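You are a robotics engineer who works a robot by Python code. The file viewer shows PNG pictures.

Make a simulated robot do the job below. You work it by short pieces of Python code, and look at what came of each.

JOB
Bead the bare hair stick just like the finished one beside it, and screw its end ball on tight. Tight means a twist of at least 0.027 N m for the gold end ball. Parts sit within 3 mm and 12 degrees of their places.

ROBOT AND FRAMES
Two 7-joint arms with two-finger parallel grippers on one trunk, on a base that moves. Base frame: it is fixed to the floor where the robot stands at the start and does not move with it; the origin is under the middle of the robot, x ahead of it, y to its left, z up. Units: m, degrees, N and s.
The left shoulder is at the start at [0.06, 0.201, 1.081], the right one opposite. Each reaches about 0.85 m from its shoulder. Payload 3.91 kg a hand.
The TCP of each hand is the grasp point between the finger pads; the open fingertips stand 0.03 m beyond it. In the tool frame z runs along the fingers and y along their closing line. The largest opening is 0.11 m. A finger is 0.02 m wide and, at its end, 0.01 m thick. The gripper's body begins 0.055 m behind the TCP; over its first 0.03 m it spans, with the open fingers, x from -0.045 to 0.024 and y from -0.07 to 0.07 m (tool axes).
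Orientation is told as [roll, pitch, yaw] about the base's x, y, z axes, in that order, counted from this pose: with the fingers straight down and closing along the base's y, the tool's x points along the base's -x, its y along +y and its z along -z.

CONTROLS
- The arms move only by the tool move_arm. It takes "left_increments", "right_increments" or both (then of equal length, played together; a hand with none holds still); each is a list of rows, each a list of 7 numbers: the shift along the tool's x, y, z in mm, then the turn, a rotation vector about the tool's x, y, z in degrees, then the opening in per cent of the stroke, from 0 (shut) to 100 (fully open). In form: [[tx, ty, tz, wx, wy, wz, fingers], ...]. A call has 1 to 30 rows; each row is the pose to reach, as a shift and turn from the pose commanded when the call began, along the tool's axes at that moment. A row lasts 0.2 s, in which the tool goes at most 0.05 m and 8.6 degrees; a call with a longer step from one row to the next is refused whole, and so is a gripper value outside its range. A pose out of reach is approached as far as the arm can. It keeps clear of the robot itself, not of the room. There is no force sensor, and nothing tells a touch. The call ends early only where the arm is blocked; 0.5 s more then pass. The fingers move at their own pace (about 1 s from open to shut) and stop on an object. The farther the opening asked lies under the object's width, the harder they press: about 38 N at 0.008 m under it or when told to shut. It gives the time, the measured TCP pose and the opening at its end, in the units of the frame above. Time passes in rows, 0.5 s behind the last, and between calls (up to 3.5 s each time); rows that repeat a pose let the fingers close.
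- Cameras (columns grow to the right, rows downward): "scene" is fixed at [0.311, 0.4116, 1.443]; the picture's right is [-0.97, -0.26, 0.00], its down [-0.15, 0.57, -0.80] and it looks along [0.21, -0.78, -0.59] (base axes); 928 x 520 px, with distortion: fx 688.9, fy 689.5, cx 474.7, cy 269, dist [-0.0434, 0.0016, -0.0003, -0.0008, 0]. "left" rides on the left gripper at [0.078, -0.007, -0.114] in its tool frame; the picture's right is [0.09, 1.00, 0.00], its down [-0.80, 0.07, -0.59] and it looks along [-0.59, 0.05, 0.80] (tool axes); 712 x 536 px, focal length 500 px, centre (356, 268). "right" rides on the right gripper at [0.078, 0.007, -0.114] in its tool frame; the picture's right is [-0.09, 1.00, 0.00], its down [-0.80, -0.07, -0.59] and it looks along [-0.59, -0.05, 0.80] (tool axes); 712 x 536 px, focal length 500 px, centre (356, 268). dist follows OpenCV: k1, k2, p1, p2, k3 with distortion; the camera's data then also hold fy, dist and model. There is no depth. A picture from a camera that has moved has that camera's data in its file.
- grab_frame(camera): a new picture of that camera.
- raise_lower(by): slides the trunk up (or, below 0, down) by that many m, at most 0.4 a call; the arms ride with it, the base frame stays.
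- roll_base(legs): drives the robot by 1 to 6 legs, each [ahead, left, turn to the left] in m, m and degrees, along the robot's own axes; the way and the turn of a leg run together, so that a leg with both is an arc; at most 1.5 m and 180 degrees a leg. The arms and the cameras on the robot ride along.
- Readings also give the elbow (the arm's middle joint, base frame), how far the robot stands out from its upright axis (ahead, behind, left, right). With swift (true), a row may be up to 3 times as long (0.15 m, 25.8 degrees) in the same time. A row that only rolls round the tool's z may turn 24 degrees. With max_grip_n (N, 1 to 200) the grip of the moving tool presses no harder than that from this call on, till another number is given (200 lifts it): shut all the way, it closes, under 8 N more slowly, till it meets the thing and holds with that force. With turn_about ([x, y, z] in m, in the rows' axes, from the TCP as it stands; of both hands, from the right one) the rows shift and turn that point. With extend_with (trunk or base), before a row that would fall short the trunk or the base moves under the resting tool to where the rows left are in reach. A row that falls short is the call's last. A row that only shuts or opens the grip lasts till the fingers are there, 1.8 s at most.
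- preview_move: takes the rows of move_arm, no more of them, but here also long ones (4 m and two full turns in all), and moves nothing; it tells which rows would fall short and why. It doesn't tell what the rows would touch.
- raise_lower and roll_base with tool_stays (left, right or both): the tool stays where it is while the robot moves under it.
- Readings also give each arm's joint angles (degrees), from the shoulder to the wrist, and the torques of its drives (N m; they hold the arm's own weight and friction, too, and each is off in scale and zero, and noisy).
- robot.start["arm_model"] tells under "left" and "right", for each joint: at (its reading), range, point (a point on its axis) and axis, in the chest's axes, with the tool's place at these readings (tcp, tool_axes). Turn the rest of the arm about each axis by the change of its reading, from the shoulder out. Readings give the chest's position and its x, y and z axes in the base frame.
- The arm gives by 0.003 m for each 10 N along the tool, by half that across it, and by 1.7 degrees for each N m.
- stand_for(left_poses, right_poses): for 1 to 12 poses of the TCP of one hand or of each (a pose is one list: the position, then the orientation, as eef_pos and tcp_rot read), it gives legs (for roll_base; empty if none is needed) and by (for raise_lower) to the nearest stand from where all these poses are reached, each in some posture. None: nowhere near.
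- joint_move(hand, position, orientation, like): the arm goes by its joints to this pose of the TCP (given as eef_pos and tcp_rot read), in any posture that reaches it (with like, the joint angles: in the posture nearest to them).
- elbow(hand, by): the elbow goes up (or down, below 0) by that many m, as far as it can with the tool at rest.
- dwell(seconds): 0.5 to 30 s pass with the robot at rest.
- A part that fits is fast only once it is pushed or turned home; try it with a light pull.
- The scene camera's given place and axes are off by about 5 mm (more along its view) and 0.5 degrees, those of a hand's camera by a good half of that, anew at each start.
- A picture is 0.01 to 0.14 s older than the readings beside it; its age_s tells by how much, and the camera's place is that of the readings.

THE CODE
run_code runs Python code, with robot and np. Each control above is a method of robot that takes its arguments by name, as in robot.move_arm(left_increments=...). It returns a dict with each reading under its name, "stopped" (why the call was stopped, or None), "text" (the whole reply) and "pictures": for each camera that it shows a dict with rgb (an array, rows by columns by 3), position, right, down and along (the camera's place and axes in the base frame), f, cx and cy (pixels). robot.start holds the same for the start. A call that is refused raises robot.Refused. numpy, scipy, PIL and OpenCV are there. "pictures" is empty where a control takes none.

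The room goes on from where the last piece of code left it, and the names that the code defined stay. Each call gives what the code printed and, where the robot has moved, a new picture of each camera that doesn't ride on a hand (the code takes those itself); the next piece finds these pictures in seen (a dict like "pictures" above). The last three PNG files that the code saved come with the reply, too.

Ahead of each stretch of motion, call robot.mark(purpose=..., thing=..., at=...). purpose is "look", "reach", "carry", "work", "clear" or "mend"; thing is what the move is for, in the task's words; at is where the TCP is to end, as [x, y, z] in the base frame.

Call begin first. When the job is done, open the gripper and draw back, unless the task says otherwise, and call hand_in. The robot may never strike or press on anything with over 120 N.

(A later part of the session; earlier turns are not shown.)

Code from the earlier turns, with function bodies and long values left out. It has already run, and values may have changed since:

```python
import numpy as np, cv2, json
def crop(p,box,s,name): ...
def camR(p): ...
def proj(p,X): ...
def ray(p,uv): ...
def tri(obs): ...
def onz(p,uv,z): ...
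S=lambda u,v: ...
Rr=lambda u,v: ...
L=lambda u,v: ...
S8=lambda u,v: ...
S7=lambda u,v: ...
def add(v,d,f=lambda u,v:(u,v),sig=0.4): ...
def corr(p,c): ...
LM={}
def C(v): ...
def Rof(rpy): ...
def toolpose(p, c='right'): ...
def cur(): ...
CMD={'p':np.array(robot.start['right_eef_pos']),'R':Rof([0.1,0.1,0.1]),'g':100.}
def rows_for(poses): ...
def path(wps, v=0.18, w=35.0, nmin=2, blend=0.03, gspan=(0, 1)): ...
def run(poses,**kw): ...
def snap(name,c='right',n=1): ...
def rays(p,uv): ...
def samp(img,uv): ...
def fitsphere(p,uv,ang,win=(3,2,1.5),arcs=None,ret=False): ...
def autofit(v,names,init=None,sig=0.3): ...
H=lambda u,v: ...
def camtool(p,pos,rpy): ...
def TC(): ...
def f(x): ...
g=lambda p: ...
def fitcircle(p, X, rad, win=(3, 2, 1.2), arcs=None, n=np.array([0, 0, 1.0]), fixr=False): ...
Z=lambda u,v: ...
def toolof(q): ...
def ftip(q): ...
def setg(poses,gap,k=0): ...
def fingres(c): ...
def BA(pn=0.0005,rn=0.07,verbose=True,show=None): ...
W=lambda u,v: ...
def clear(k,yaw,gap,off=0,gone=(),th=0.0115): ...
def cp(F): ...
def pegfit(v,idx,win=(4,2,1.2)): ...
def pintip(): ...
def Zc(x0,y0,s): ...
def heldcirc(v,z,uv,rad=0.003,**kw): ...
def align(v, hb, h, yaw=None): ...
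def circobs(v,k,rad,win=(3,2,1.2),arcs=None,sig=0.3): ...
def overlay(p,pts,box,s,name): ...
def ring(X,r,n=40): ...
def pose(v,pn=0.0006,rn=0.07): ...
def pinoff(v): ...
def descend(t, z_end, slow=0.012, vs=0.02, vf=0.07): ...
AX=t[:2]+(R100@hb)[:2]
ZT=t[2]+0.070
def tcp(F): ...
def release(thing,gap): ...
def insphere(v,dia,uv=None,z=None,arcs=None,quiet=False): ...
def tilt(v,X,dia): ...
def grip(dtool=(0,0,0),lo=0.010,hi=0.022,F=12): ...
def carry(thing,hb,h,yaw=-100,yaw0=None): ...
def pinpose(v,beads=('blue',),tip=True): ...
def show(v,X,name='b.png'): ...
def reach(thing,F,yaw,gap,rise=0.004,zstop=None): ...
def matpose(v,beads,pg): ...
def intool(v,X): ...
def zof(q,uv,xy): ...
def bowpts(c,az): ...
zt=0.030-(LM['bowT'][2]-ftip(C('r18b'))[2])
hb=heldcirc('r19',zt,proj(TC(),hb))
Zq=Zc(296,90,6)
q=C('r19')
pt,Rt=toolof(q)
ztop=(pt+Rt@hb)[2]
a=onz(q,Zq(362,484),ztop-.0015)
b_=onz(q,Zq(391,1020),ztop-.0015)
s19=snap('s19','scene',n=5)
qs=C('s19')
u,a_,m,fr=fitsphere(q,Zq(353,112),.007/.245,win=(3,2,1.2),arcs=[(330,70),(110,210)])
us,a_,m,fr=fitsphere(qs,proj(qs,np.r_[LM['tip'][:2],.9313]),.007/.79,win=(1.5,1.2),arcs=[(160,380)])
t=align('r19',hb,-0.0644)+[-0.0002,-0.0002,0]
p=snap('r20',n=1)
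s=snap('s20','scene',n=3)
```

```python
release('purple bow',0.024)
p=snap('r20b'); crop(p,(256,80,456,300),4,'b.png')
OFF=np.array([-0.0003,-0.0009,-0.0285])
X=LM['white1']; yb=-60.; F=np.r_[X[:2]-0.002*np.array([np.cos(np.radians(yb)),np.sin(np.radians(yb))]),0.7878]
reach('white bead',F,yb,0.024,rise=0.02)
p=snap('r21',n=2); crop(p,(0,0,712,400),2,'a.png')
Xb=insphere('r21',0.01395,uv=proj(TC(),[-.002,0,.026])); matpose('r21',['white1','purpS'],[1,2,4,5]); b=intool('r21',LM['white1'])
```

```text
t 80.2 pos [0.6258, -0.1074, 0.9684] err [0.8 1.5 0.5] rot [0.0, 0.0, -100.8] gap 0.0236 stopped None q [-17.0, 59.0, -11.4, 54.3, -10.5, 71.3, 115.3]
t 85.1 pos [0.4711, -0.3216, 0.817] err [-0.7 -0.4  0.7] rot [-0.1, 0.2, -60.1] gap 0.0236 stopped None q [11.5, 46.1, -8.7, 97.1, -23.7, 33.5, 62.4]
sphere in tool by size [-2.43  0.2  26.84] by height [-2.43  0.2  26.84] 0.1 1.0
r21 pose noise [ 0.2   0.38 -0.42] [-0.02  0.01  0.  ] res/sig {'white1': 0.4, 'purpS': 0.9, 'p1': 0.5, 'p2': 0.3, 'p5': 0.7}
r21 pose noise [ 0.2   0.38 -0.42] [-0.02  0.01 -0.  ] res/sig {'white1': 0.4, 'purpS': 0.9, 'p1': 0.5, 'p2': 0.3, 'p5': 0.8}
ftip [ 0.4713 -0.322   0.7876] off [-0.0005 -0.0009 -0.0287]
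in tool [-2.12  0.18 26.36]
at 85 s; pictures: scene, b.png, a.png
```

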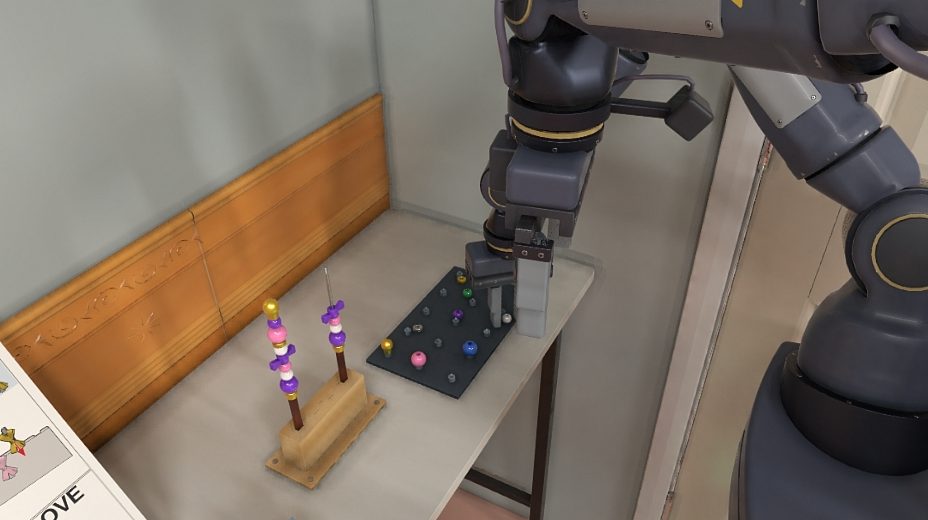

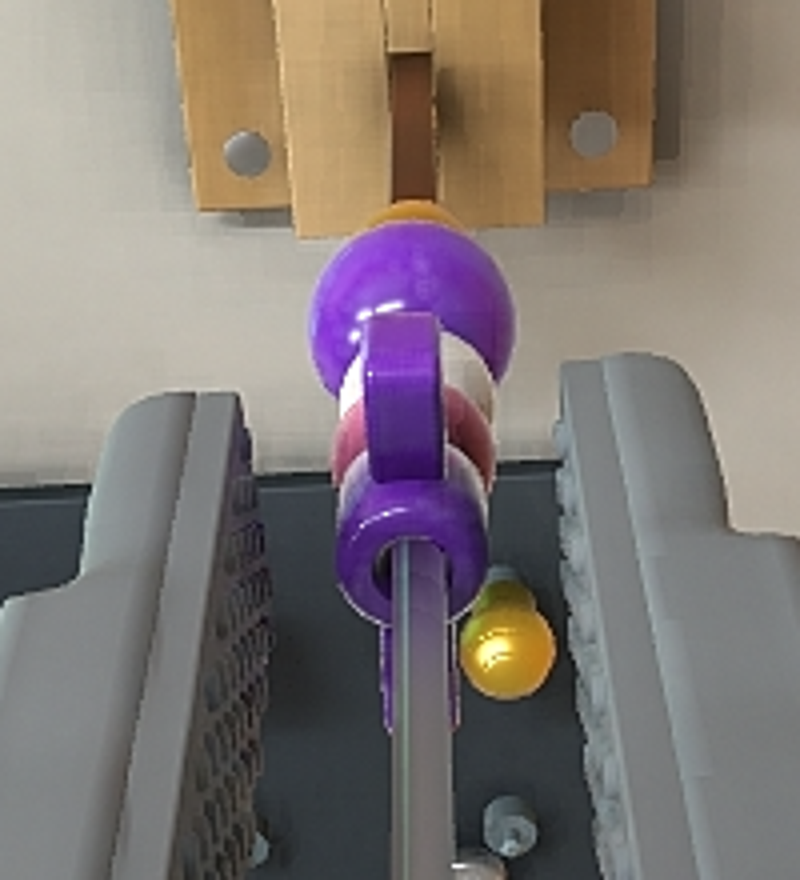

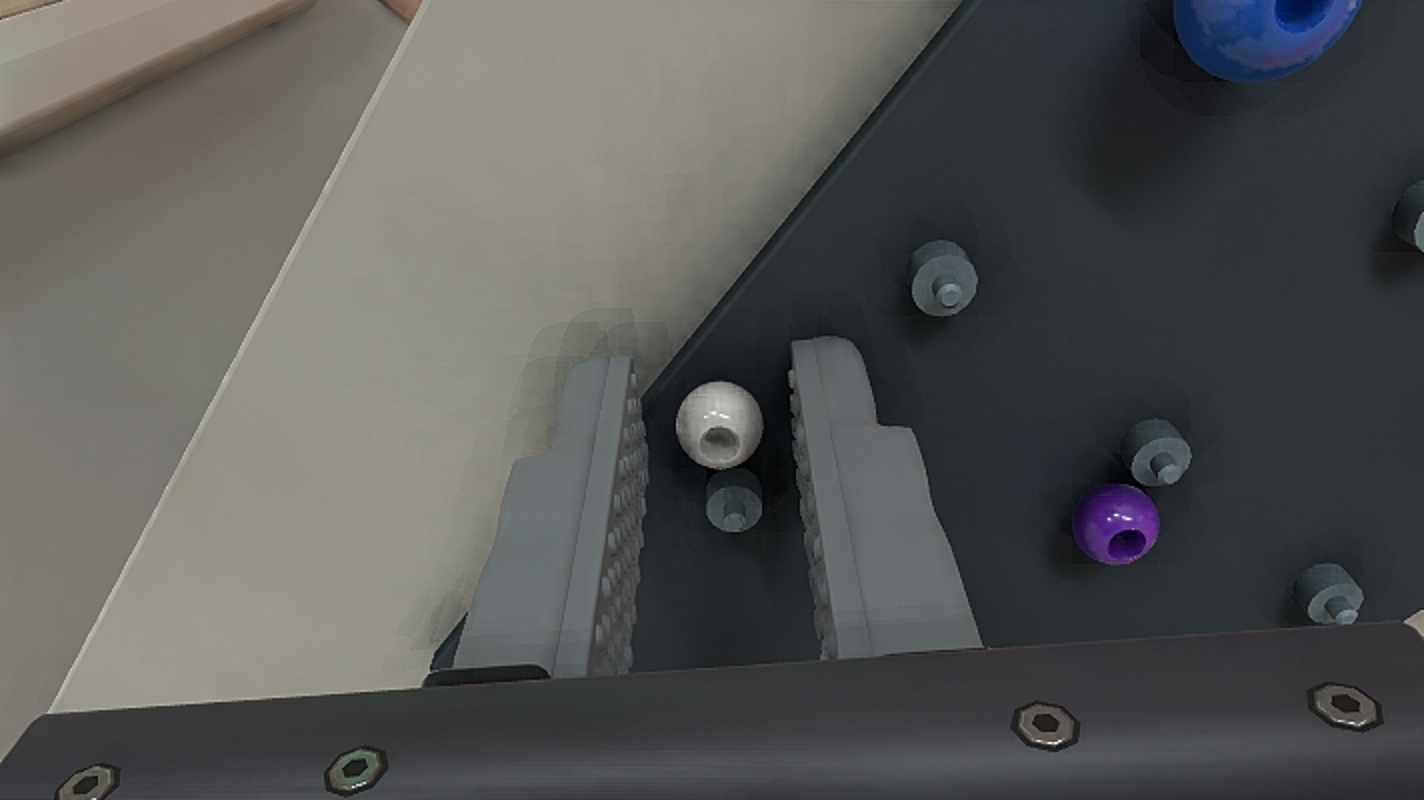

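```python
zb=b[2]
grip()
p=snap('r21b',n=2); hb=insphere('r21b',0.01395,uv=proj(TC(),b),z=zb); tilt('r21b',hb,0.014)
carry('white bead',hb,0.018)
p=snap('r22',n=3); hb=insphere('r22',0.01395,uv=proj(TC(),hb),z=zb); tilt('r22',hb,0.014)
pinpose('r22',('blue','green')); print('corr',(align('r22',hb,0)-CMD['p'])*1e3); show('r22',hb)
```

```text
t 86.5 pos [0.4707, -0.3217, 0.8172] err [-1.1 -0.5  0.9] rot [-0.2, -0.1, -60.1] gap 0.0132 stopped None q [11.2, 46.0, -9.0, 97.4, -23.9, 33.1, 62.6]
sphere in tool by size [-1.89 -0.07 26.37] by height [-1.89 -0.07 26.36] 0.12 0.93
tilt [ 2.3 -1.8] 0.18 0.62
t 90.9 pos [0.6263, -0.1066, 1.0511] err [0.2 1.1 0.2] rot [0.0, 0.1, -100.3] gap 0.0132 stopped None q [-19.1, 55.1, -11.0, 46.4, -10.6, 83.2, 114.4]
sphere in tool by size [-1.55 -0.11 25.79] by height [-1.88 -0.13 26.36] 0.18 0.8
tilt [ 1.7 -0.8] 0.21 0.65
r22 pose noise [ 0.56  0.05 -0.3 ] [-0.01  0.04  0.  ] res/sig {'scr1': 0.4, 'scr3': 0.4, 'blue': 0.7}
tip fit [-0.03 -0.07  0.  ] 0.11 0.89
r22 pose noise [ 0.61 -0.04 -0.26] [-0.01  0.03  0.01] res/sig {'scr1': 0.3, 'scr3': 0.5, 'blue': 0.9, 'green': 0.3, 'tip': 0.1}
corr [  0.1958  -0.6794 -17.1468]
at 91 s; pictures: scene, b.png
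```

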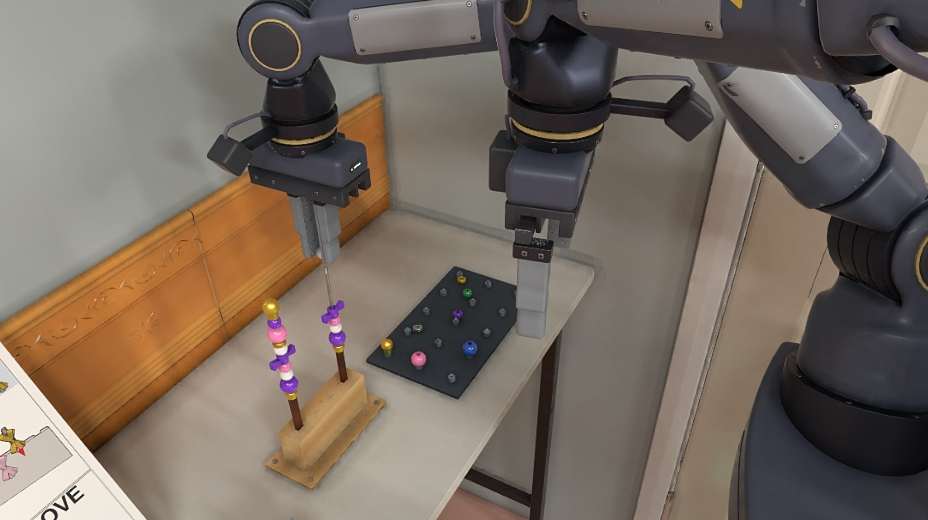

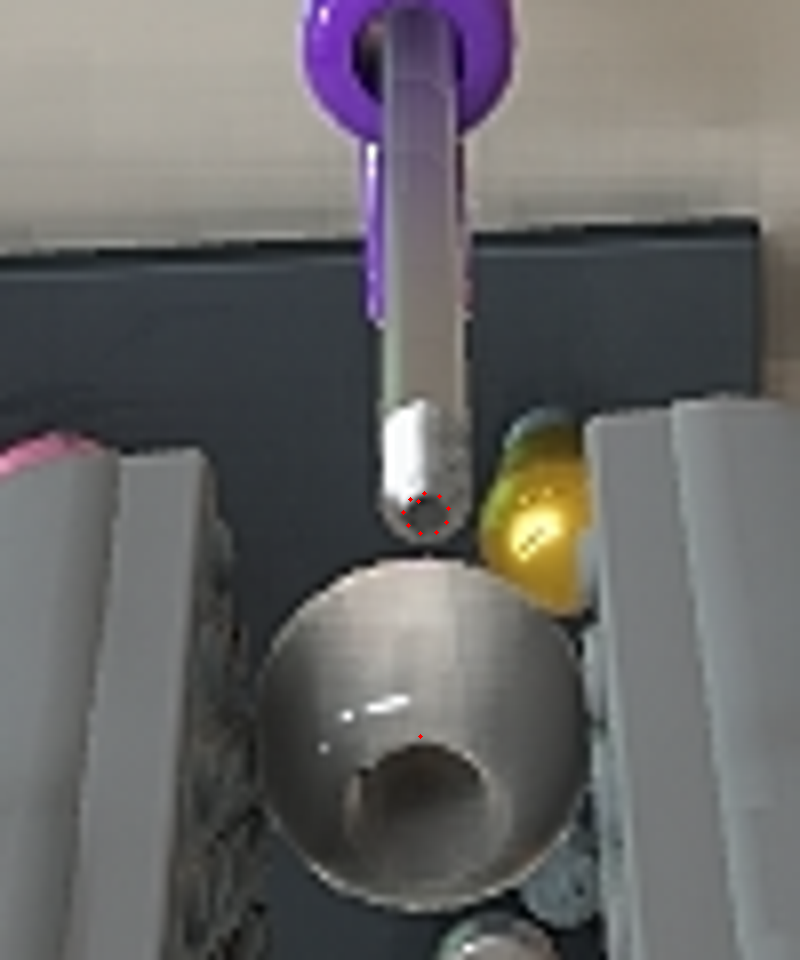

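```python
t=align('r22',hb,-0.0515)
r=run(descend(t,t[2],slow=0.020,vs=0.03))
p=snap('r23',n=1); crop(p,(206,60,506,330),3,'a.png')
# the second spacer and its peg
q=C('r12'); X,rad,m,fr=fitcircle(q,np.r_[LM['gold2'][:2],0.7916],0.003); print(X,rad,m,fr,LM['gold2'],LM['p7'])
LM['gold2']=np.r_[X[:2],0.7886]; pegs=np.array([LM[f'p{i}'] for i in range(11)])
gone=['spacer1','purpB','white2','pinkS','bow','white1']
for off in(0,-.003,-.005): print(off,' '.join(f'{y}:{clear("gold2",y,.024,off,gone=gone):.1f}' for y in range(-90,-29,5)))
```

```text
t 93.0 pos [0.6272, -0.1071, 0.984] err [0.9 1.3 1.7] rot [0.0, 0.1, -100.3] gap 0.0132 stopped None q [-16.7, 58.0, -9.6, 52.8, -12.0, 73.7, 115.4]
[ 0.5617 -0.3978  0.7916] 0.0031167217394474115 0.19372285573613304 0.875 [ 0.562  -0.398   0.7883] [ 0.5677 -0.4082  0.792 ]
0 -90:-4.0 -85:-3.1 -80:-2.0 -75:-1.0 -70:0.1 -65:1.1 -60:2.1 -55:1.2 -50:0.1 -45:-0.9 -40:-2.0 -35:-3.0 -30:-3.9
-0.003 -90:-2.0 -85:-1.2 -80:-0.3 -75:0.6 -70:1.5 -65:2.4 -60:3.3 -55:2.4 -50:1.5 -45:0.7 -40:-0.2 -35:-1.1 -30:-1.9
-0.005 -90:-0.1 -85:0.7 -80:1.4 -75:2.2 -70:2.9 -65:3.7 -60:4.5 -55:3.8 -50:3.0 -45:2.2 -40:1.5 -35:0.7 -30:-0.0
at 93 s; pictures: scene, a.png
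```

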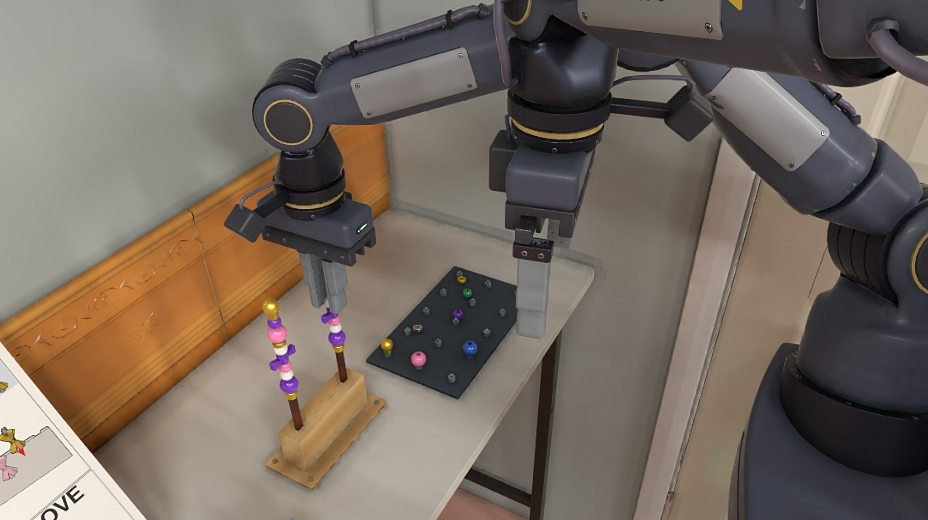

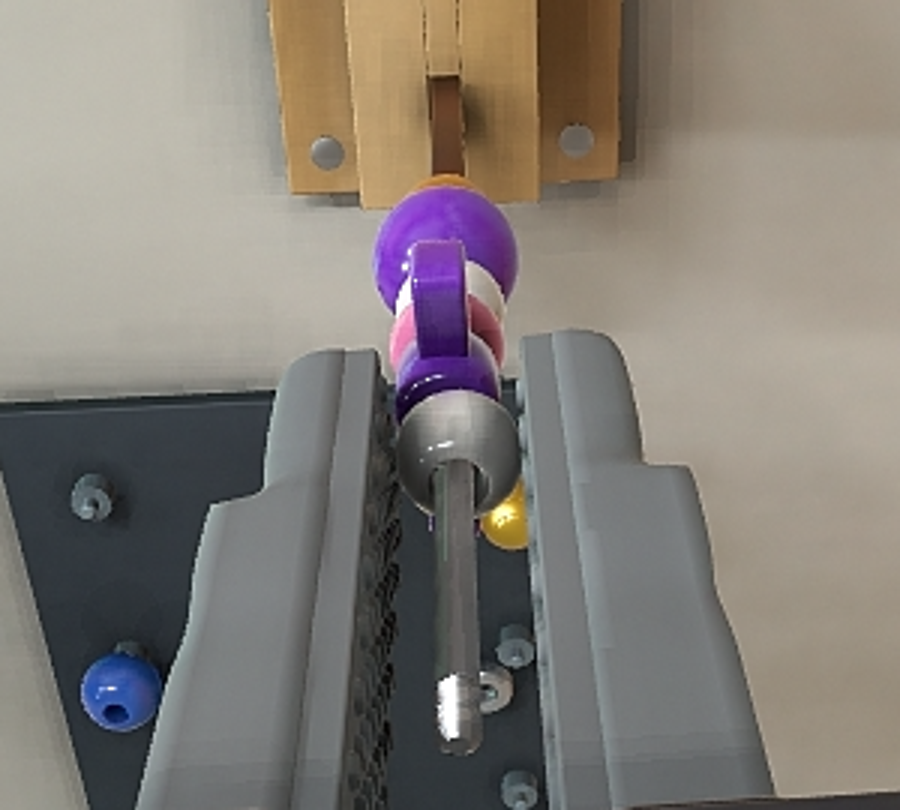

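```python
release('white bead',0.024)
X=LM['gold2']; yb=-60.; F=np.r_[X[:2]-0.002*np.array([np.cos(np.radians(yb)),np.sin(np.radians(yb))]),0.7876]
reach('gold spacer',F,yb,0.024,rise=0.012)
p=snap('r24',n=2); crop(p,(0,0,712,400),2,'a.png'); crop(p,(296,150,416,280),7,'b.png')
matpose('r24',['green','purpS'],[3,4,7,8,9]); b=intool('r24',LM['gold2']+[0,0,.003])
```

```text
t 93.7 pos [0.6265, -0.107, 0.9839] err [0.2 1.4 1.6] rot [-0.1, 0.1, -100.3] gap 0.0243 stopped None q [-16.8, 57.8, -9.6, 53.1, -11.9, 73.6, 115.4]
t 98.2 pos [0.5618, -0.3947, 0.8172] err [0.8 0.5 1.1] rot [-0.2, 0.1, -60.4] gap 0.0243 stopped None q [19.7, 56.3, -4.0, 68.2, -20.3, 49.8, 50.9]
numpy/_core/fromnumeric.py:3860: RuntimeWarning: Mean of empty slice.
  return _methods._mean(a, axis=axis, dtype=dtype,
numpy/_core/_methods.py:144: RuntimeWarning: invalid value encountered in scalar divide
  ret = ret.dtype.type(ret / rcount)
r24 pose noise [ 0.38 -0.35 -0.41] [ 0.   -0.    0.02] res/sig {'green': 0.8, 'p3': 0.6, 'p7': 2.5, 'p8': 1.2}
r24 pose noise [ 0.38 -0.35 -0.41] [ 0.   -0.    0.02] res/sig {'green': 0.8, 'p3': 0.6, 'p7': 2.5, 'p8': 1.2}
ftip [ 0.5607 -0.396   0.7869] off [-0.0003 -0.0008 -0.0292]
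in tool [-2.07 -0.09 25.28]
at 98 s; pictures: scene, a.png, b.png
```

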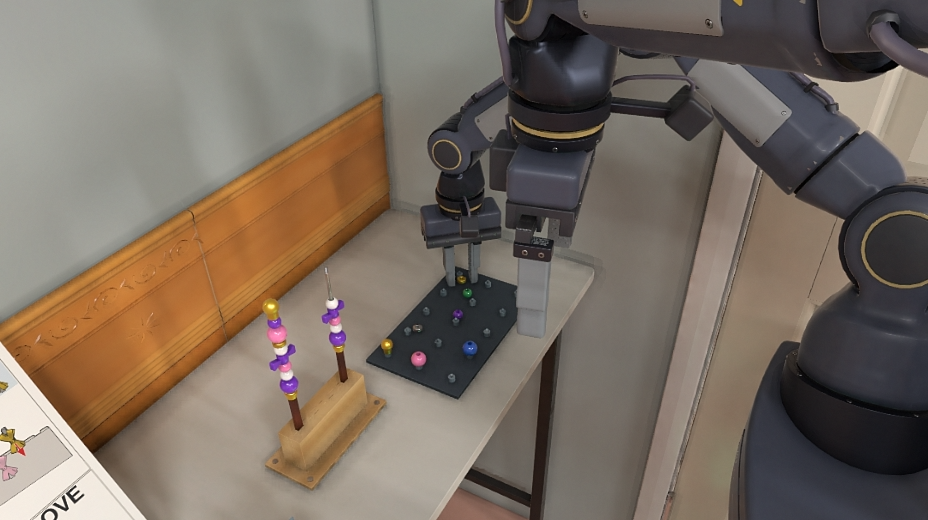

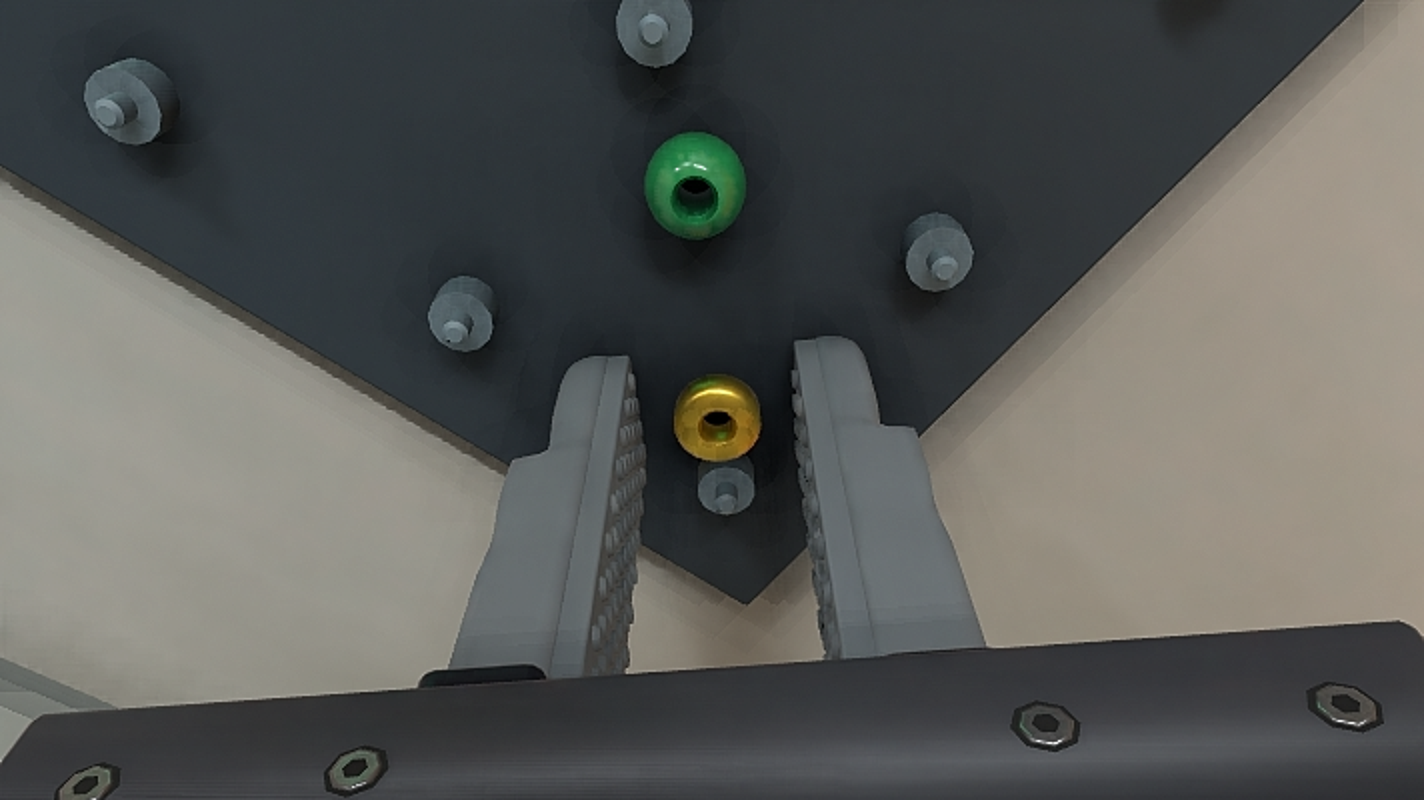

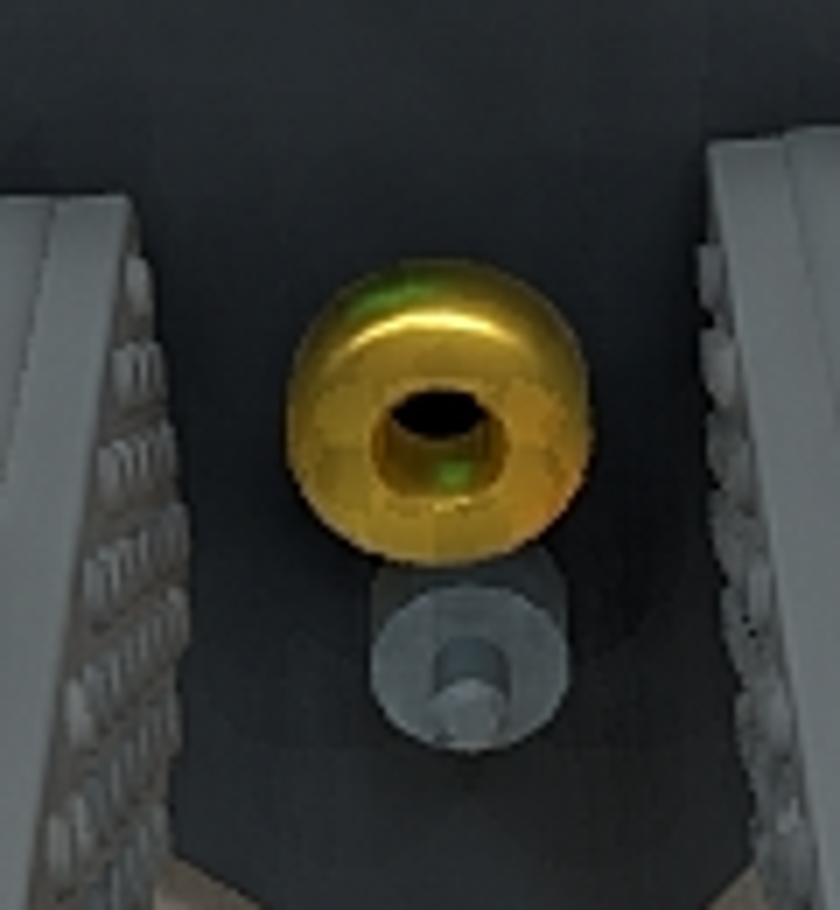

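```python
def carry(thing,hb,h,yaw=-100,away=0.0,zend=-0.05):
    R=Rof([0,0,yaw]); T=np.r_[AX-(R@hb)[:2],ZT+h]; c=CMD['p']
    y0=np.degrees(np.arctan2(-CMD['R'][1,0],-CMD['R'][0,0]))
    robot.mark(purpose='carry',thing=thing,at=[round(float(x),4) for x in np.r_[T[:2],ZT+zend]])
    mid=np.r_[c[:2]+(T[:2]-c[:2])*0.25,ZT-0.05]; mid[1]=min(mid[1],-0.185)
    top=np.r_[T[:2]+(mid[:2]-T[:2])/np.linalg.norm(mid[:2]-T[:2])*0.03,T[2]+0.016]
    ps=path([(c+[0,0,0.045]+away*CMD['R'][:,0],y0,0),(mid,y0+(yaw-y0)*0.6,0),(top,yaw,0),(T+[0,0,0.018],yaw,0),(T,yaw,0)],v=0.14,blend=0.012)
    return run(ps)
AX=AX+[0,-0.0004]
zt=b[2]
grip()
p=snap('r24b',n=2); hb=heldcirc('r24b',zt,proj(TC(),b))
carry('gold spacer',hb,0.021,away=0.007,zend=-0.04)
p=snap('r25',n=3); hb=heldcirc('r25',zt,proj(TC(),hb))
pinpose('r25',('blue','green')); print('corr',(align('r25',hb,0)-CMD['p'])*1e3); show('r25',hb)
```

```text
t 99.8 pos [0.5613, -0.3931, 0.8161] err [0.3 2.1 0. ] rot [0.2, 0.0, -60.3] gap 0.0129 stopped None q [19.8, 56.1, -3.9, 68.7, -20.3, 49.2, 51.0]
held hole in tool [-2.7757 -0.0229 25.2764] dia 6.15 0.22 0.86
t 104.5 pos [0.6273, -0.1049, 1.0546] err [1.1 2.3 0.7] rot [0.2, 0.0, -100.1] gap 0.0128 stopped None q [-19.0, 55.1, -10.1, 45.8, -11.5, 83.9, 114.6]
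held hole in tool [-2.5375 -0.2417 25.2764] dia 6.08 0.26 0.81
r25 pose noise [ 0.64  0.01 -0.25] [0.01 0.03 0.02] res/sig {'scr1': 0.7, 'scr3': 0.5, 'blue': 1.6, 'green': 0.6}
tip fit [-0.01 -0.36  0.  ] 0.12 1.0
r25 pose noise [ 0.52 -0.44 -0.19] [-0.04  0.04  0.03] res/sig {'scr1': 0.8, 'scr3': 0.7, 'blue': 1.7, 'green': 0.5, 'tip': 0.4}
corr [ -0.1451  -1.2879 -20.3964]
at 104 s; pictures: scene, b.png
```

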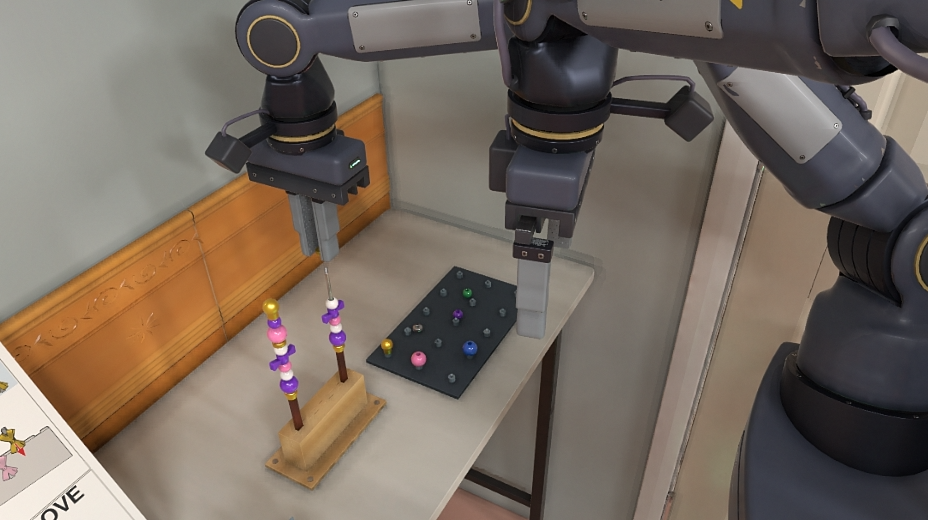

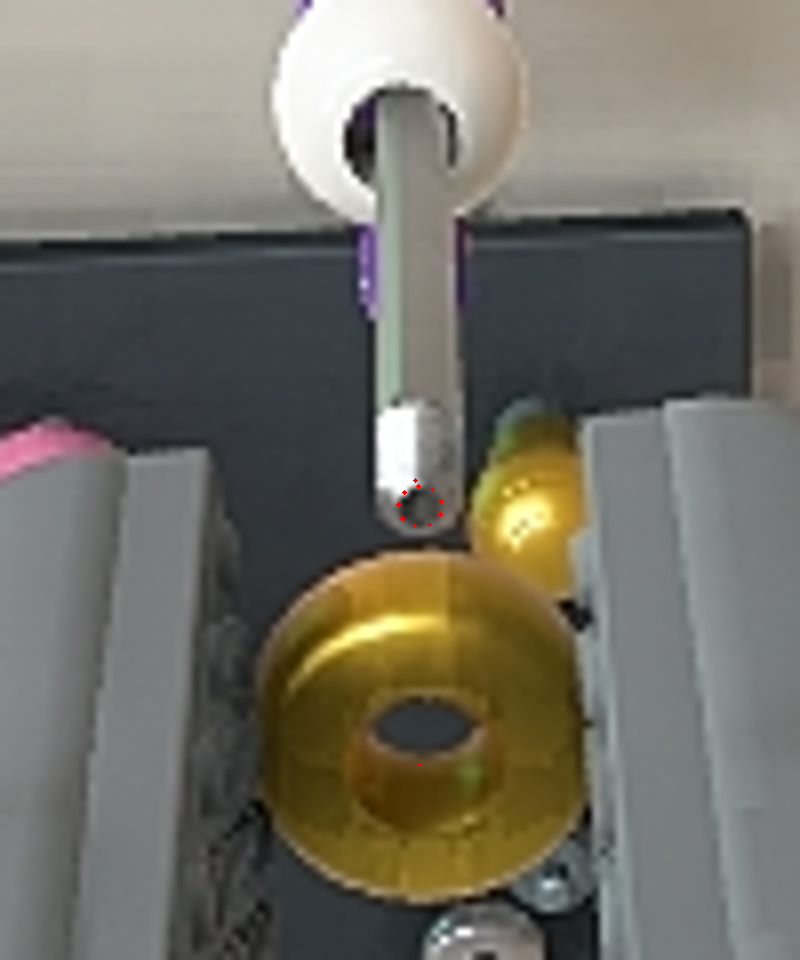

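```python
t=align('r25',hb,-0.0406)+[0,0.0002,0]
r=run(descend(t,t[2],slow=0.024,vs=0.03))
p=snap('r26',n=1); crop(p,(206,60,506,330),3,'a.png')
```

```text
t 106.5 pos [0.6252, -0.106, 0.9929] err [-0.9  2.3 -0. ] rot [0.2, 0.0, -100.1] gap 0.0128 stopped None q [-17.5, 57.4, -10.5, 52.5, -11.3, 74.6, 115.0]
at 107 s; pictures: scene, a.png
```

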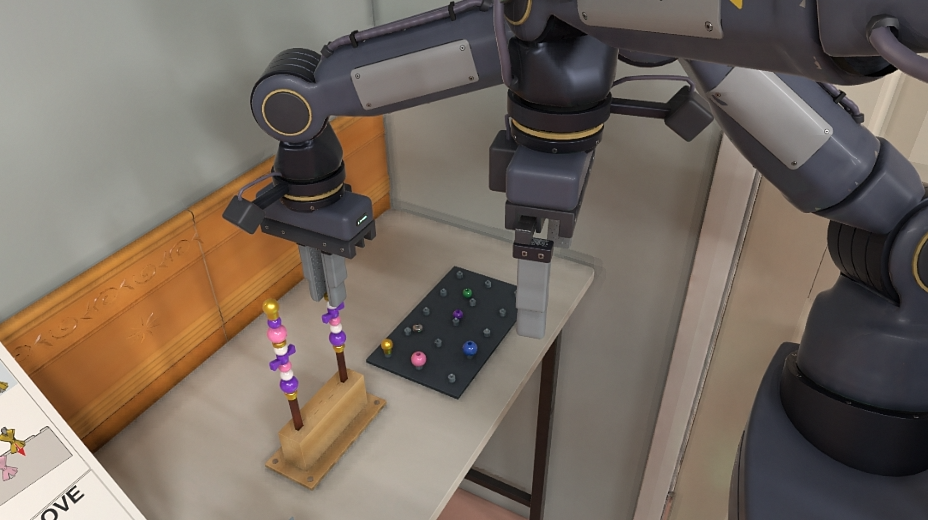

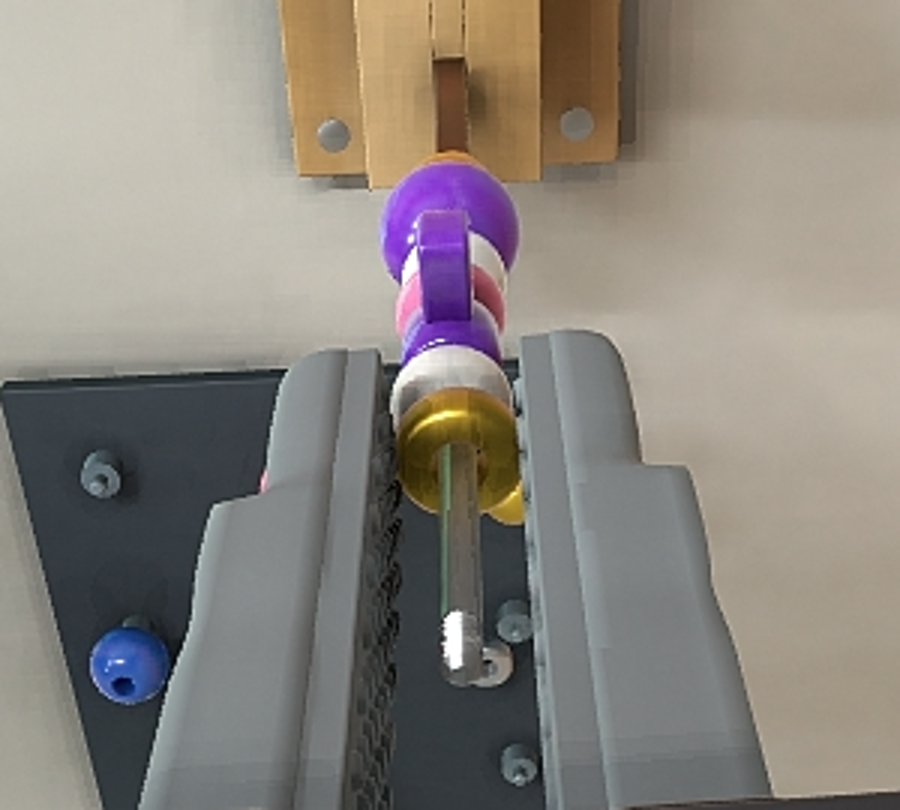

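```python
release('gold spacer',0.031)
OFF=np.array([0.0002,-0.0005,-0.0290])
X=LM['pinkB']; reach('big pink bead',[X[0],X[1],X[2]-0.0055],-75,0.031,rise=0.008)
p=snap('r27',n=2); crop(p,(0,0,712,400),2,'a.png')
Xb=insphere('r27',0.0199); matpose('r27',['pinkB','ball','blue'],[6,10]); b=intool('r27',LM['pinkB']); tilt('r27',Xb,0.02)
```

```text
t 107.3 pos [0.6252, -0.1058, 0.9931] err [-0.9  2.5  0.2] rot [0.1, 0.0, -100.1] gap 0.0308 stopped None q [-17.5, 57.4, -10.5, 52.4, -11.3, 74.8, 115.0]
t 110.7 pos [0.563, -0.201, 0.8254] err [-0.3  0.6  1.7] rot [-0.1, -0.1, -75.1] gap 0.0308 stopped None q [-3.2, 58.2, -8.0, 78.6, -19.2, 44.6, 87.9]
sphere in tool by size [-0.91  0.56 24.82] by height [-0.91  0.56 24.82] 0.11 0.99
r27 pose noise [-0.08 -0.06 -1.32] [-0.01 -0.01 -0.04] res/sig {'pinkB': 1.0, 'blue': 1.1}
r27 pose noise [-0.1  -0.04 -1.28] [-0.02 -0.02 -0.02] res/sig {'pinkB': 1.6, 'blue': 0.7, 'p6': 1.2}
ftip [ 0.5627 -0.2014  0.7954] off [-0.0007  0.0002 -0.0284]
in tool [-0.92  0.64 25.14]
tilt [ 2.2 -0.6] 0.25 0.94
at 111 s; pictures: scene, a.png
```

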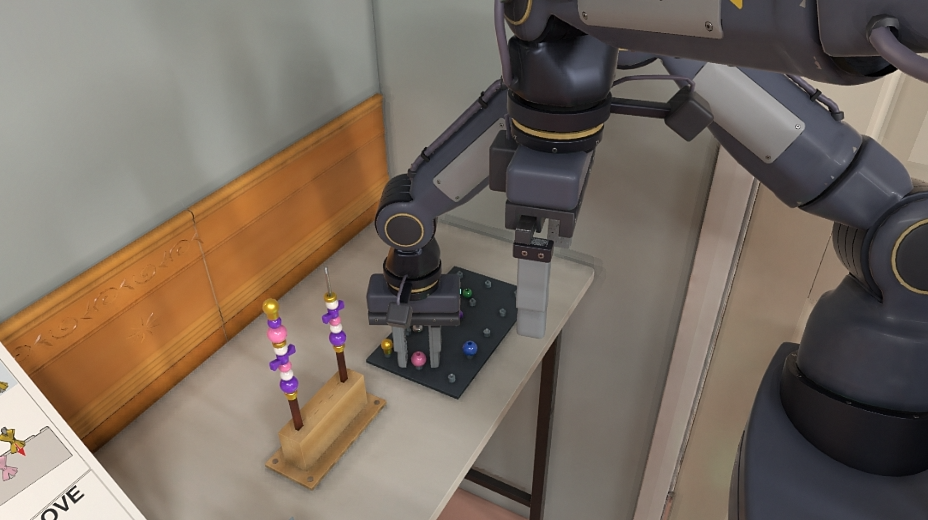

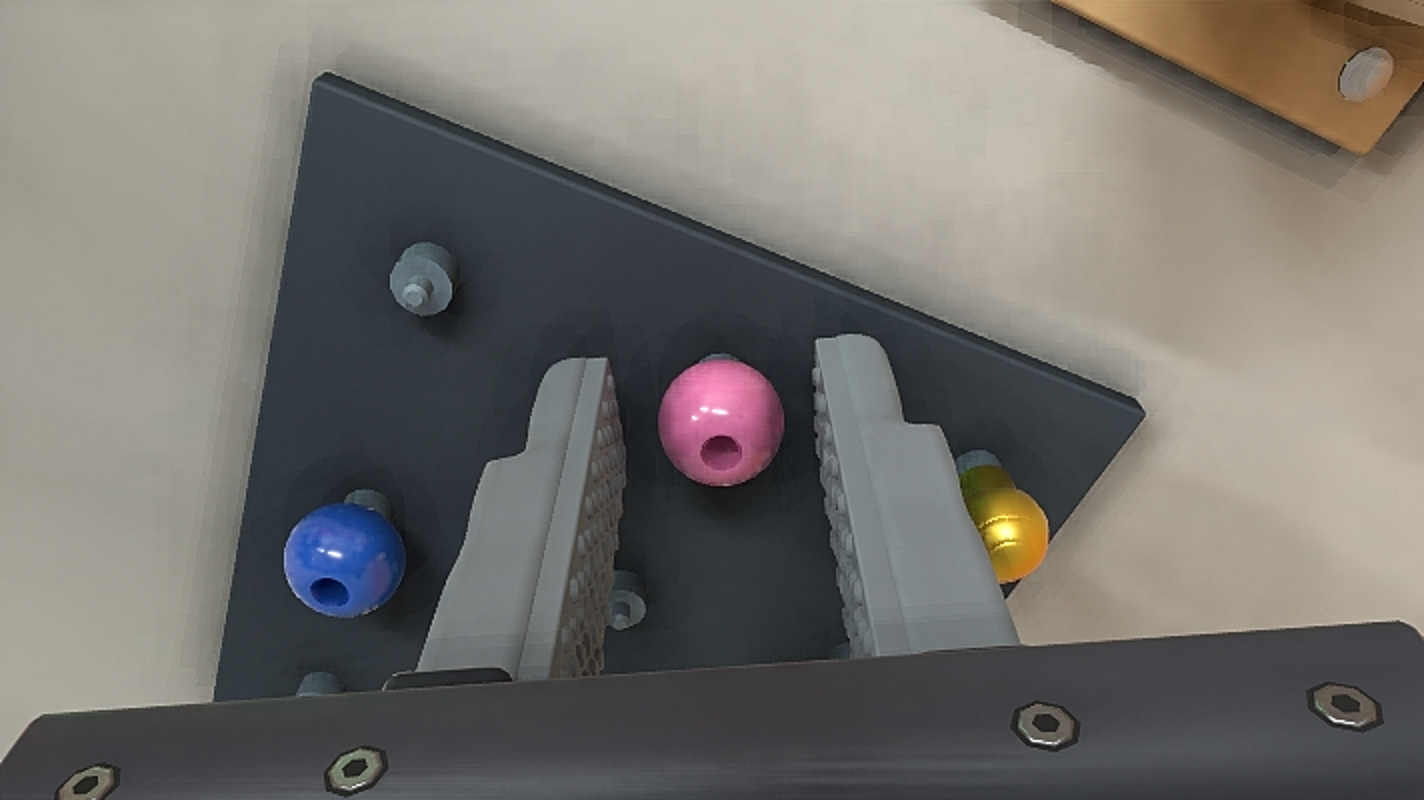

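```python
zb=0.0250; AX=AX+[0,-0.0005]
grip((0,0.0005,0))
p=snap('r27b',n=2); hb=insphere('r27b',0.0199,z=zb); tilt('r27b',hb,0.02)
carry('big pink bead',hb,0.023,zend=-0.032)
p=snap('r28',n=3); hb=insphere('r28',0.0199,z=zb); tilt('r28',hb,0.02)
pinpose('r28',('blue','green')); print('corr',(align('r28',hb,0)-CMD['p'])*1e3); show('r28',hb)
```

```text
t 112.3 pos [0.5628, -0.2012, 0.8259] err [-1.   0.3  2.2] rot [0.2, 0.1, -75.1] gap 0.0185 stopped None q [-3.0, 57.9, -7.9, 78.9, -19.2, 44.3, 87.7]
sphere in tool by size [-0.87 -0.06 24.91] by height [-0.92 -0.07 25.  ] 0.18 0.93
tilt [2.1 0.2] 0.29 0.86
t 115.8 pos [0.6264, -0.1093, 1.0574] err [0.5 0.3 1.5] rot [0.0, 0.0, -100.2] gap 0.0184 stopped None q [-18.6, 54.7, -9.4, 46.1, -12.1, 84.0, 114.6]
sphere in tool by size [-0.56 -0.06 24.35] by height [-0.93 -0.09 25.  ] 0.2 0.81
tilt [2.  0.1] 0.29 0.96
r28 pose noise [ 0.27 -0.01  0.46] [0.02 0.02 0.01] res/sig {'scr1': 0.3, 'scr3': 0.4, 'green': 0.9}
tip fit [-0.45 -0.17  0.  ] 0.17 0.71
r28 pose noise [ 0.79 -0.38  0.16] [-0.04 -0.02 -0.02] res/sig {'scr1': 0.3, 'scr3': 0.8, 'tip': 0.5}
corr [  0.1214  -0.5166 -22.8562]
at 116 s; pictures: scene, b.png
```

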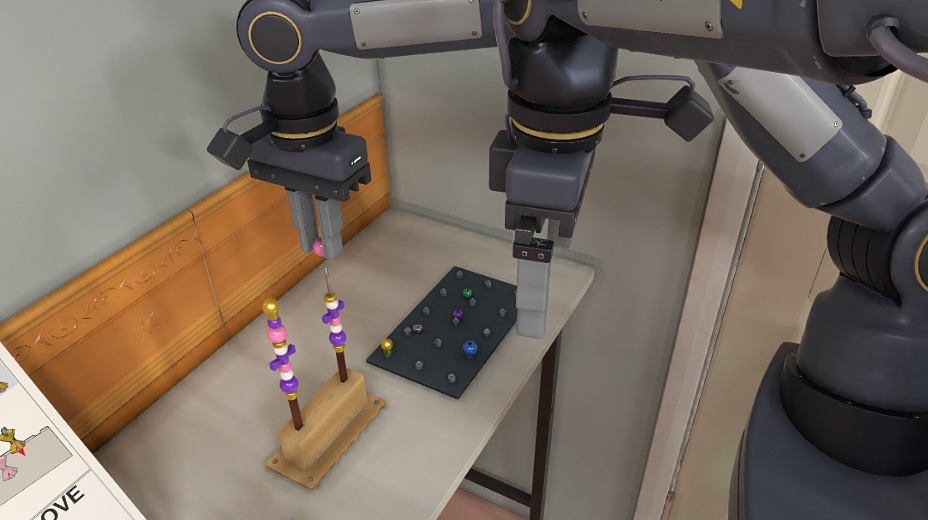

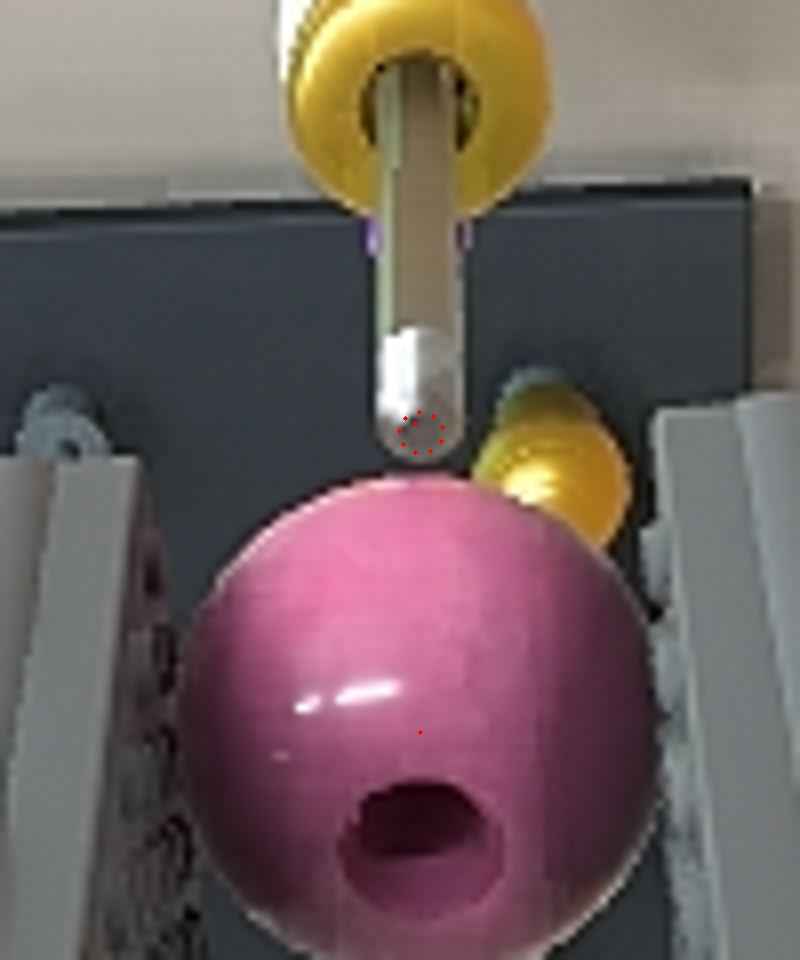

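```python
t=align('r28',hb,-0.032)
r=run(descend(t,t[2],slow=0.026,vs=0.032))
p=snap('r29',n=1); crop(p,(206,60,506,330),3,'a.png')
gone=['spacer1','purpB','white2','pinkS','bow','white1','gold2','pinkB']
for off in(0,.003,.005): print(off,' '.join(f'{y}:{clear("purpS",y,.025,off,gone=gone):.1f}' for y in range(-110,-59,5)))
```

```text
t 118.0 pos [0.6256, -0.1101, 1.0029] err [-0.5 -0.   1.8] rot [0.1, 0.0, -100.2] gap 0.0184 stopped None q [-17.2, 56.6, -9.8, 52.0, -11.9, 75.8, 114.9]
0 -110:-2.9 -105:-1.8 -100:-0.7 -95:0.4 -90:1.5 -85:2.5 -80:1.4 -75:0.3 -70:-0.8 -65:-1.9 -60:-3.0
0.003 -110:-0.2 -105:0.6 -100:1.5 -95:2.4 -90:3.3 -85:4.0 -80:3.1 -75:2.3 -70:1.4 -65:0.5 -60:-0.3
0.005 -110:1.7 -105:2.5 -100:3.2 -95:4.0 -90:4.8 -85:5.4 -80:4.7 -75:3.9 -70:3.1 -65:2.4 -60:1.7
at 118 s; pictures: scene, a.png
```

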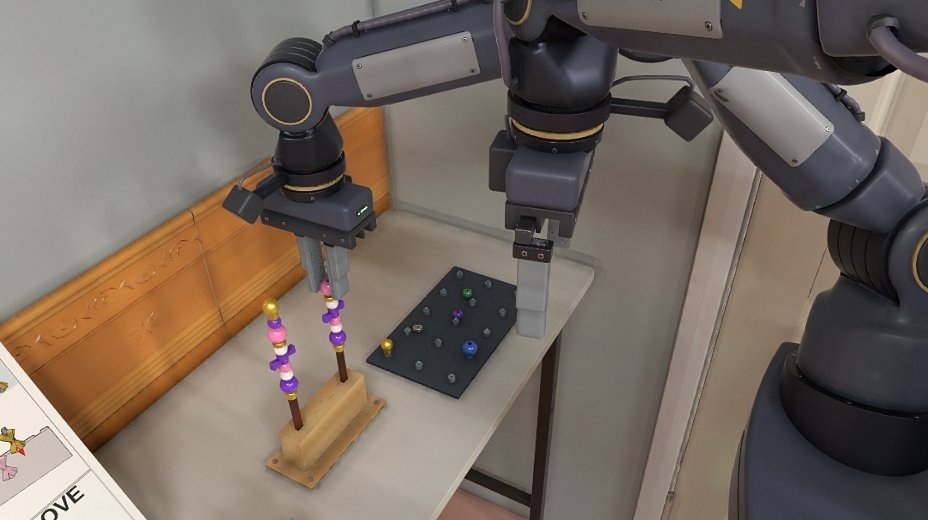

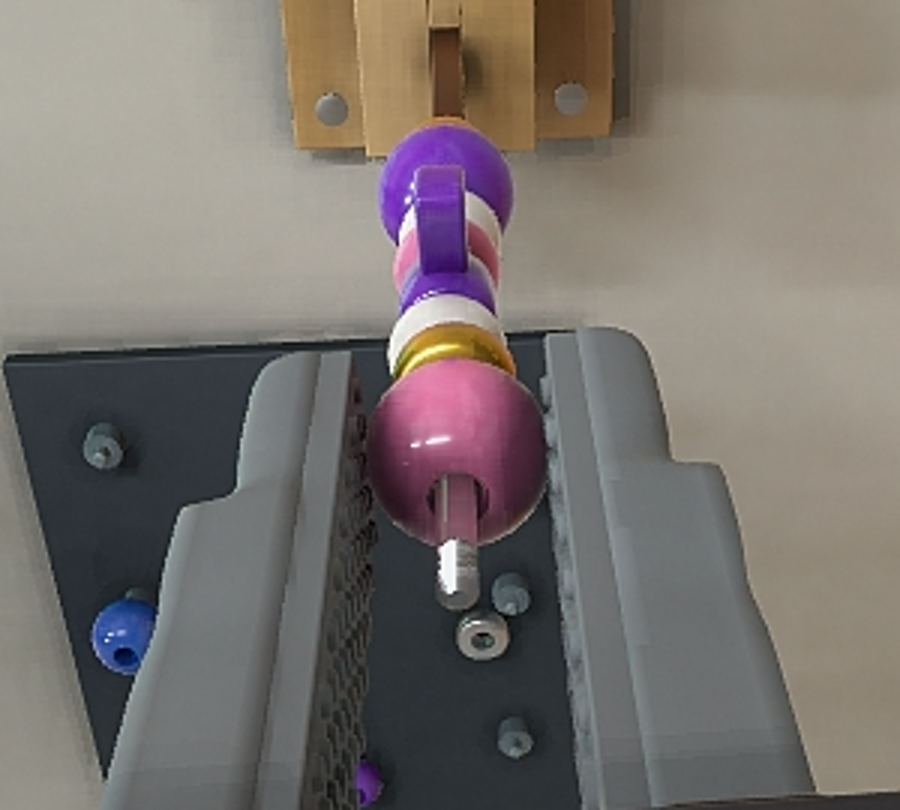

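```python
release('big pink bead',0.028)
OFF=np.array([-0.0005,-0.0003,-0.0287])
X=LM['purpS']; yb=-86.; F=np.r_[X[:2]+0.002*np.array([np.cos(np.radians(yb)),np.sin(np.radians(yb))]),0.7879]
print(clear('purpS',yb,.028,.002,gone=gone))
reach('small purple bead',F,yb,0.028,rise=0.012)
p=snap('r30',n=2); crop(p,(0,0,712,400),2,'a.png')
Xb=insphere('r30',0.01395,uv=proj(TC(),[.002,0,.026])); matpose('r30',['purpS','green'],[2,5,9,4,6]); b=intool('r30',LM['purpS'])
```

```text
t 118.8 pos [0.6248, -0.1093, 1.0025] err [-1.3  0.8  1.4] rot [0.0, 0.0, -100.2] gap 0.0285 stopped None q [-17.2, 56.7, -9.8, 52.0, -11.9, 75.9, 114.9]
3.3597210584811386
t 122.8 pos [0.5438, -0.3139, 0.8175] err [0.9 0.7 0.9] rot [-0.2, -0.1, -86.0] gap 0.0285 stopped None q [8.1, 53.9, -10.3, 80.4, -17.0, 42.4, 84.4]
sphere in tool by size [ 2.03 -0.32 26.45] by height [ 2.03 -0.32 26.45] 0.11 0.98
r30 pose noise [-0.83 -0.49 -0.  ] [-0.02 -0.04  0.01] res/sig {'purpS': 0.7, 'p2': 1.4, 'p5': 0.8, 'p9': 0.9, 'p4': 3.2}
r30 pose noise [-0.83 -0.49  0.  ] [-0.02 -0.04  0.01] res/sig {'purpS': 0.7, 'p2': 1.4, 'p5': 0.8, 'p9': 0.8, 'p4': 3.2}
ftip [ 0.5426 -0.3154  0.7873] off [-0.0003 -0.0008 -0.0293]
in tool [ 2.51 -0.2  25.48]
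at 123 s; pictures: scene, a.png
```

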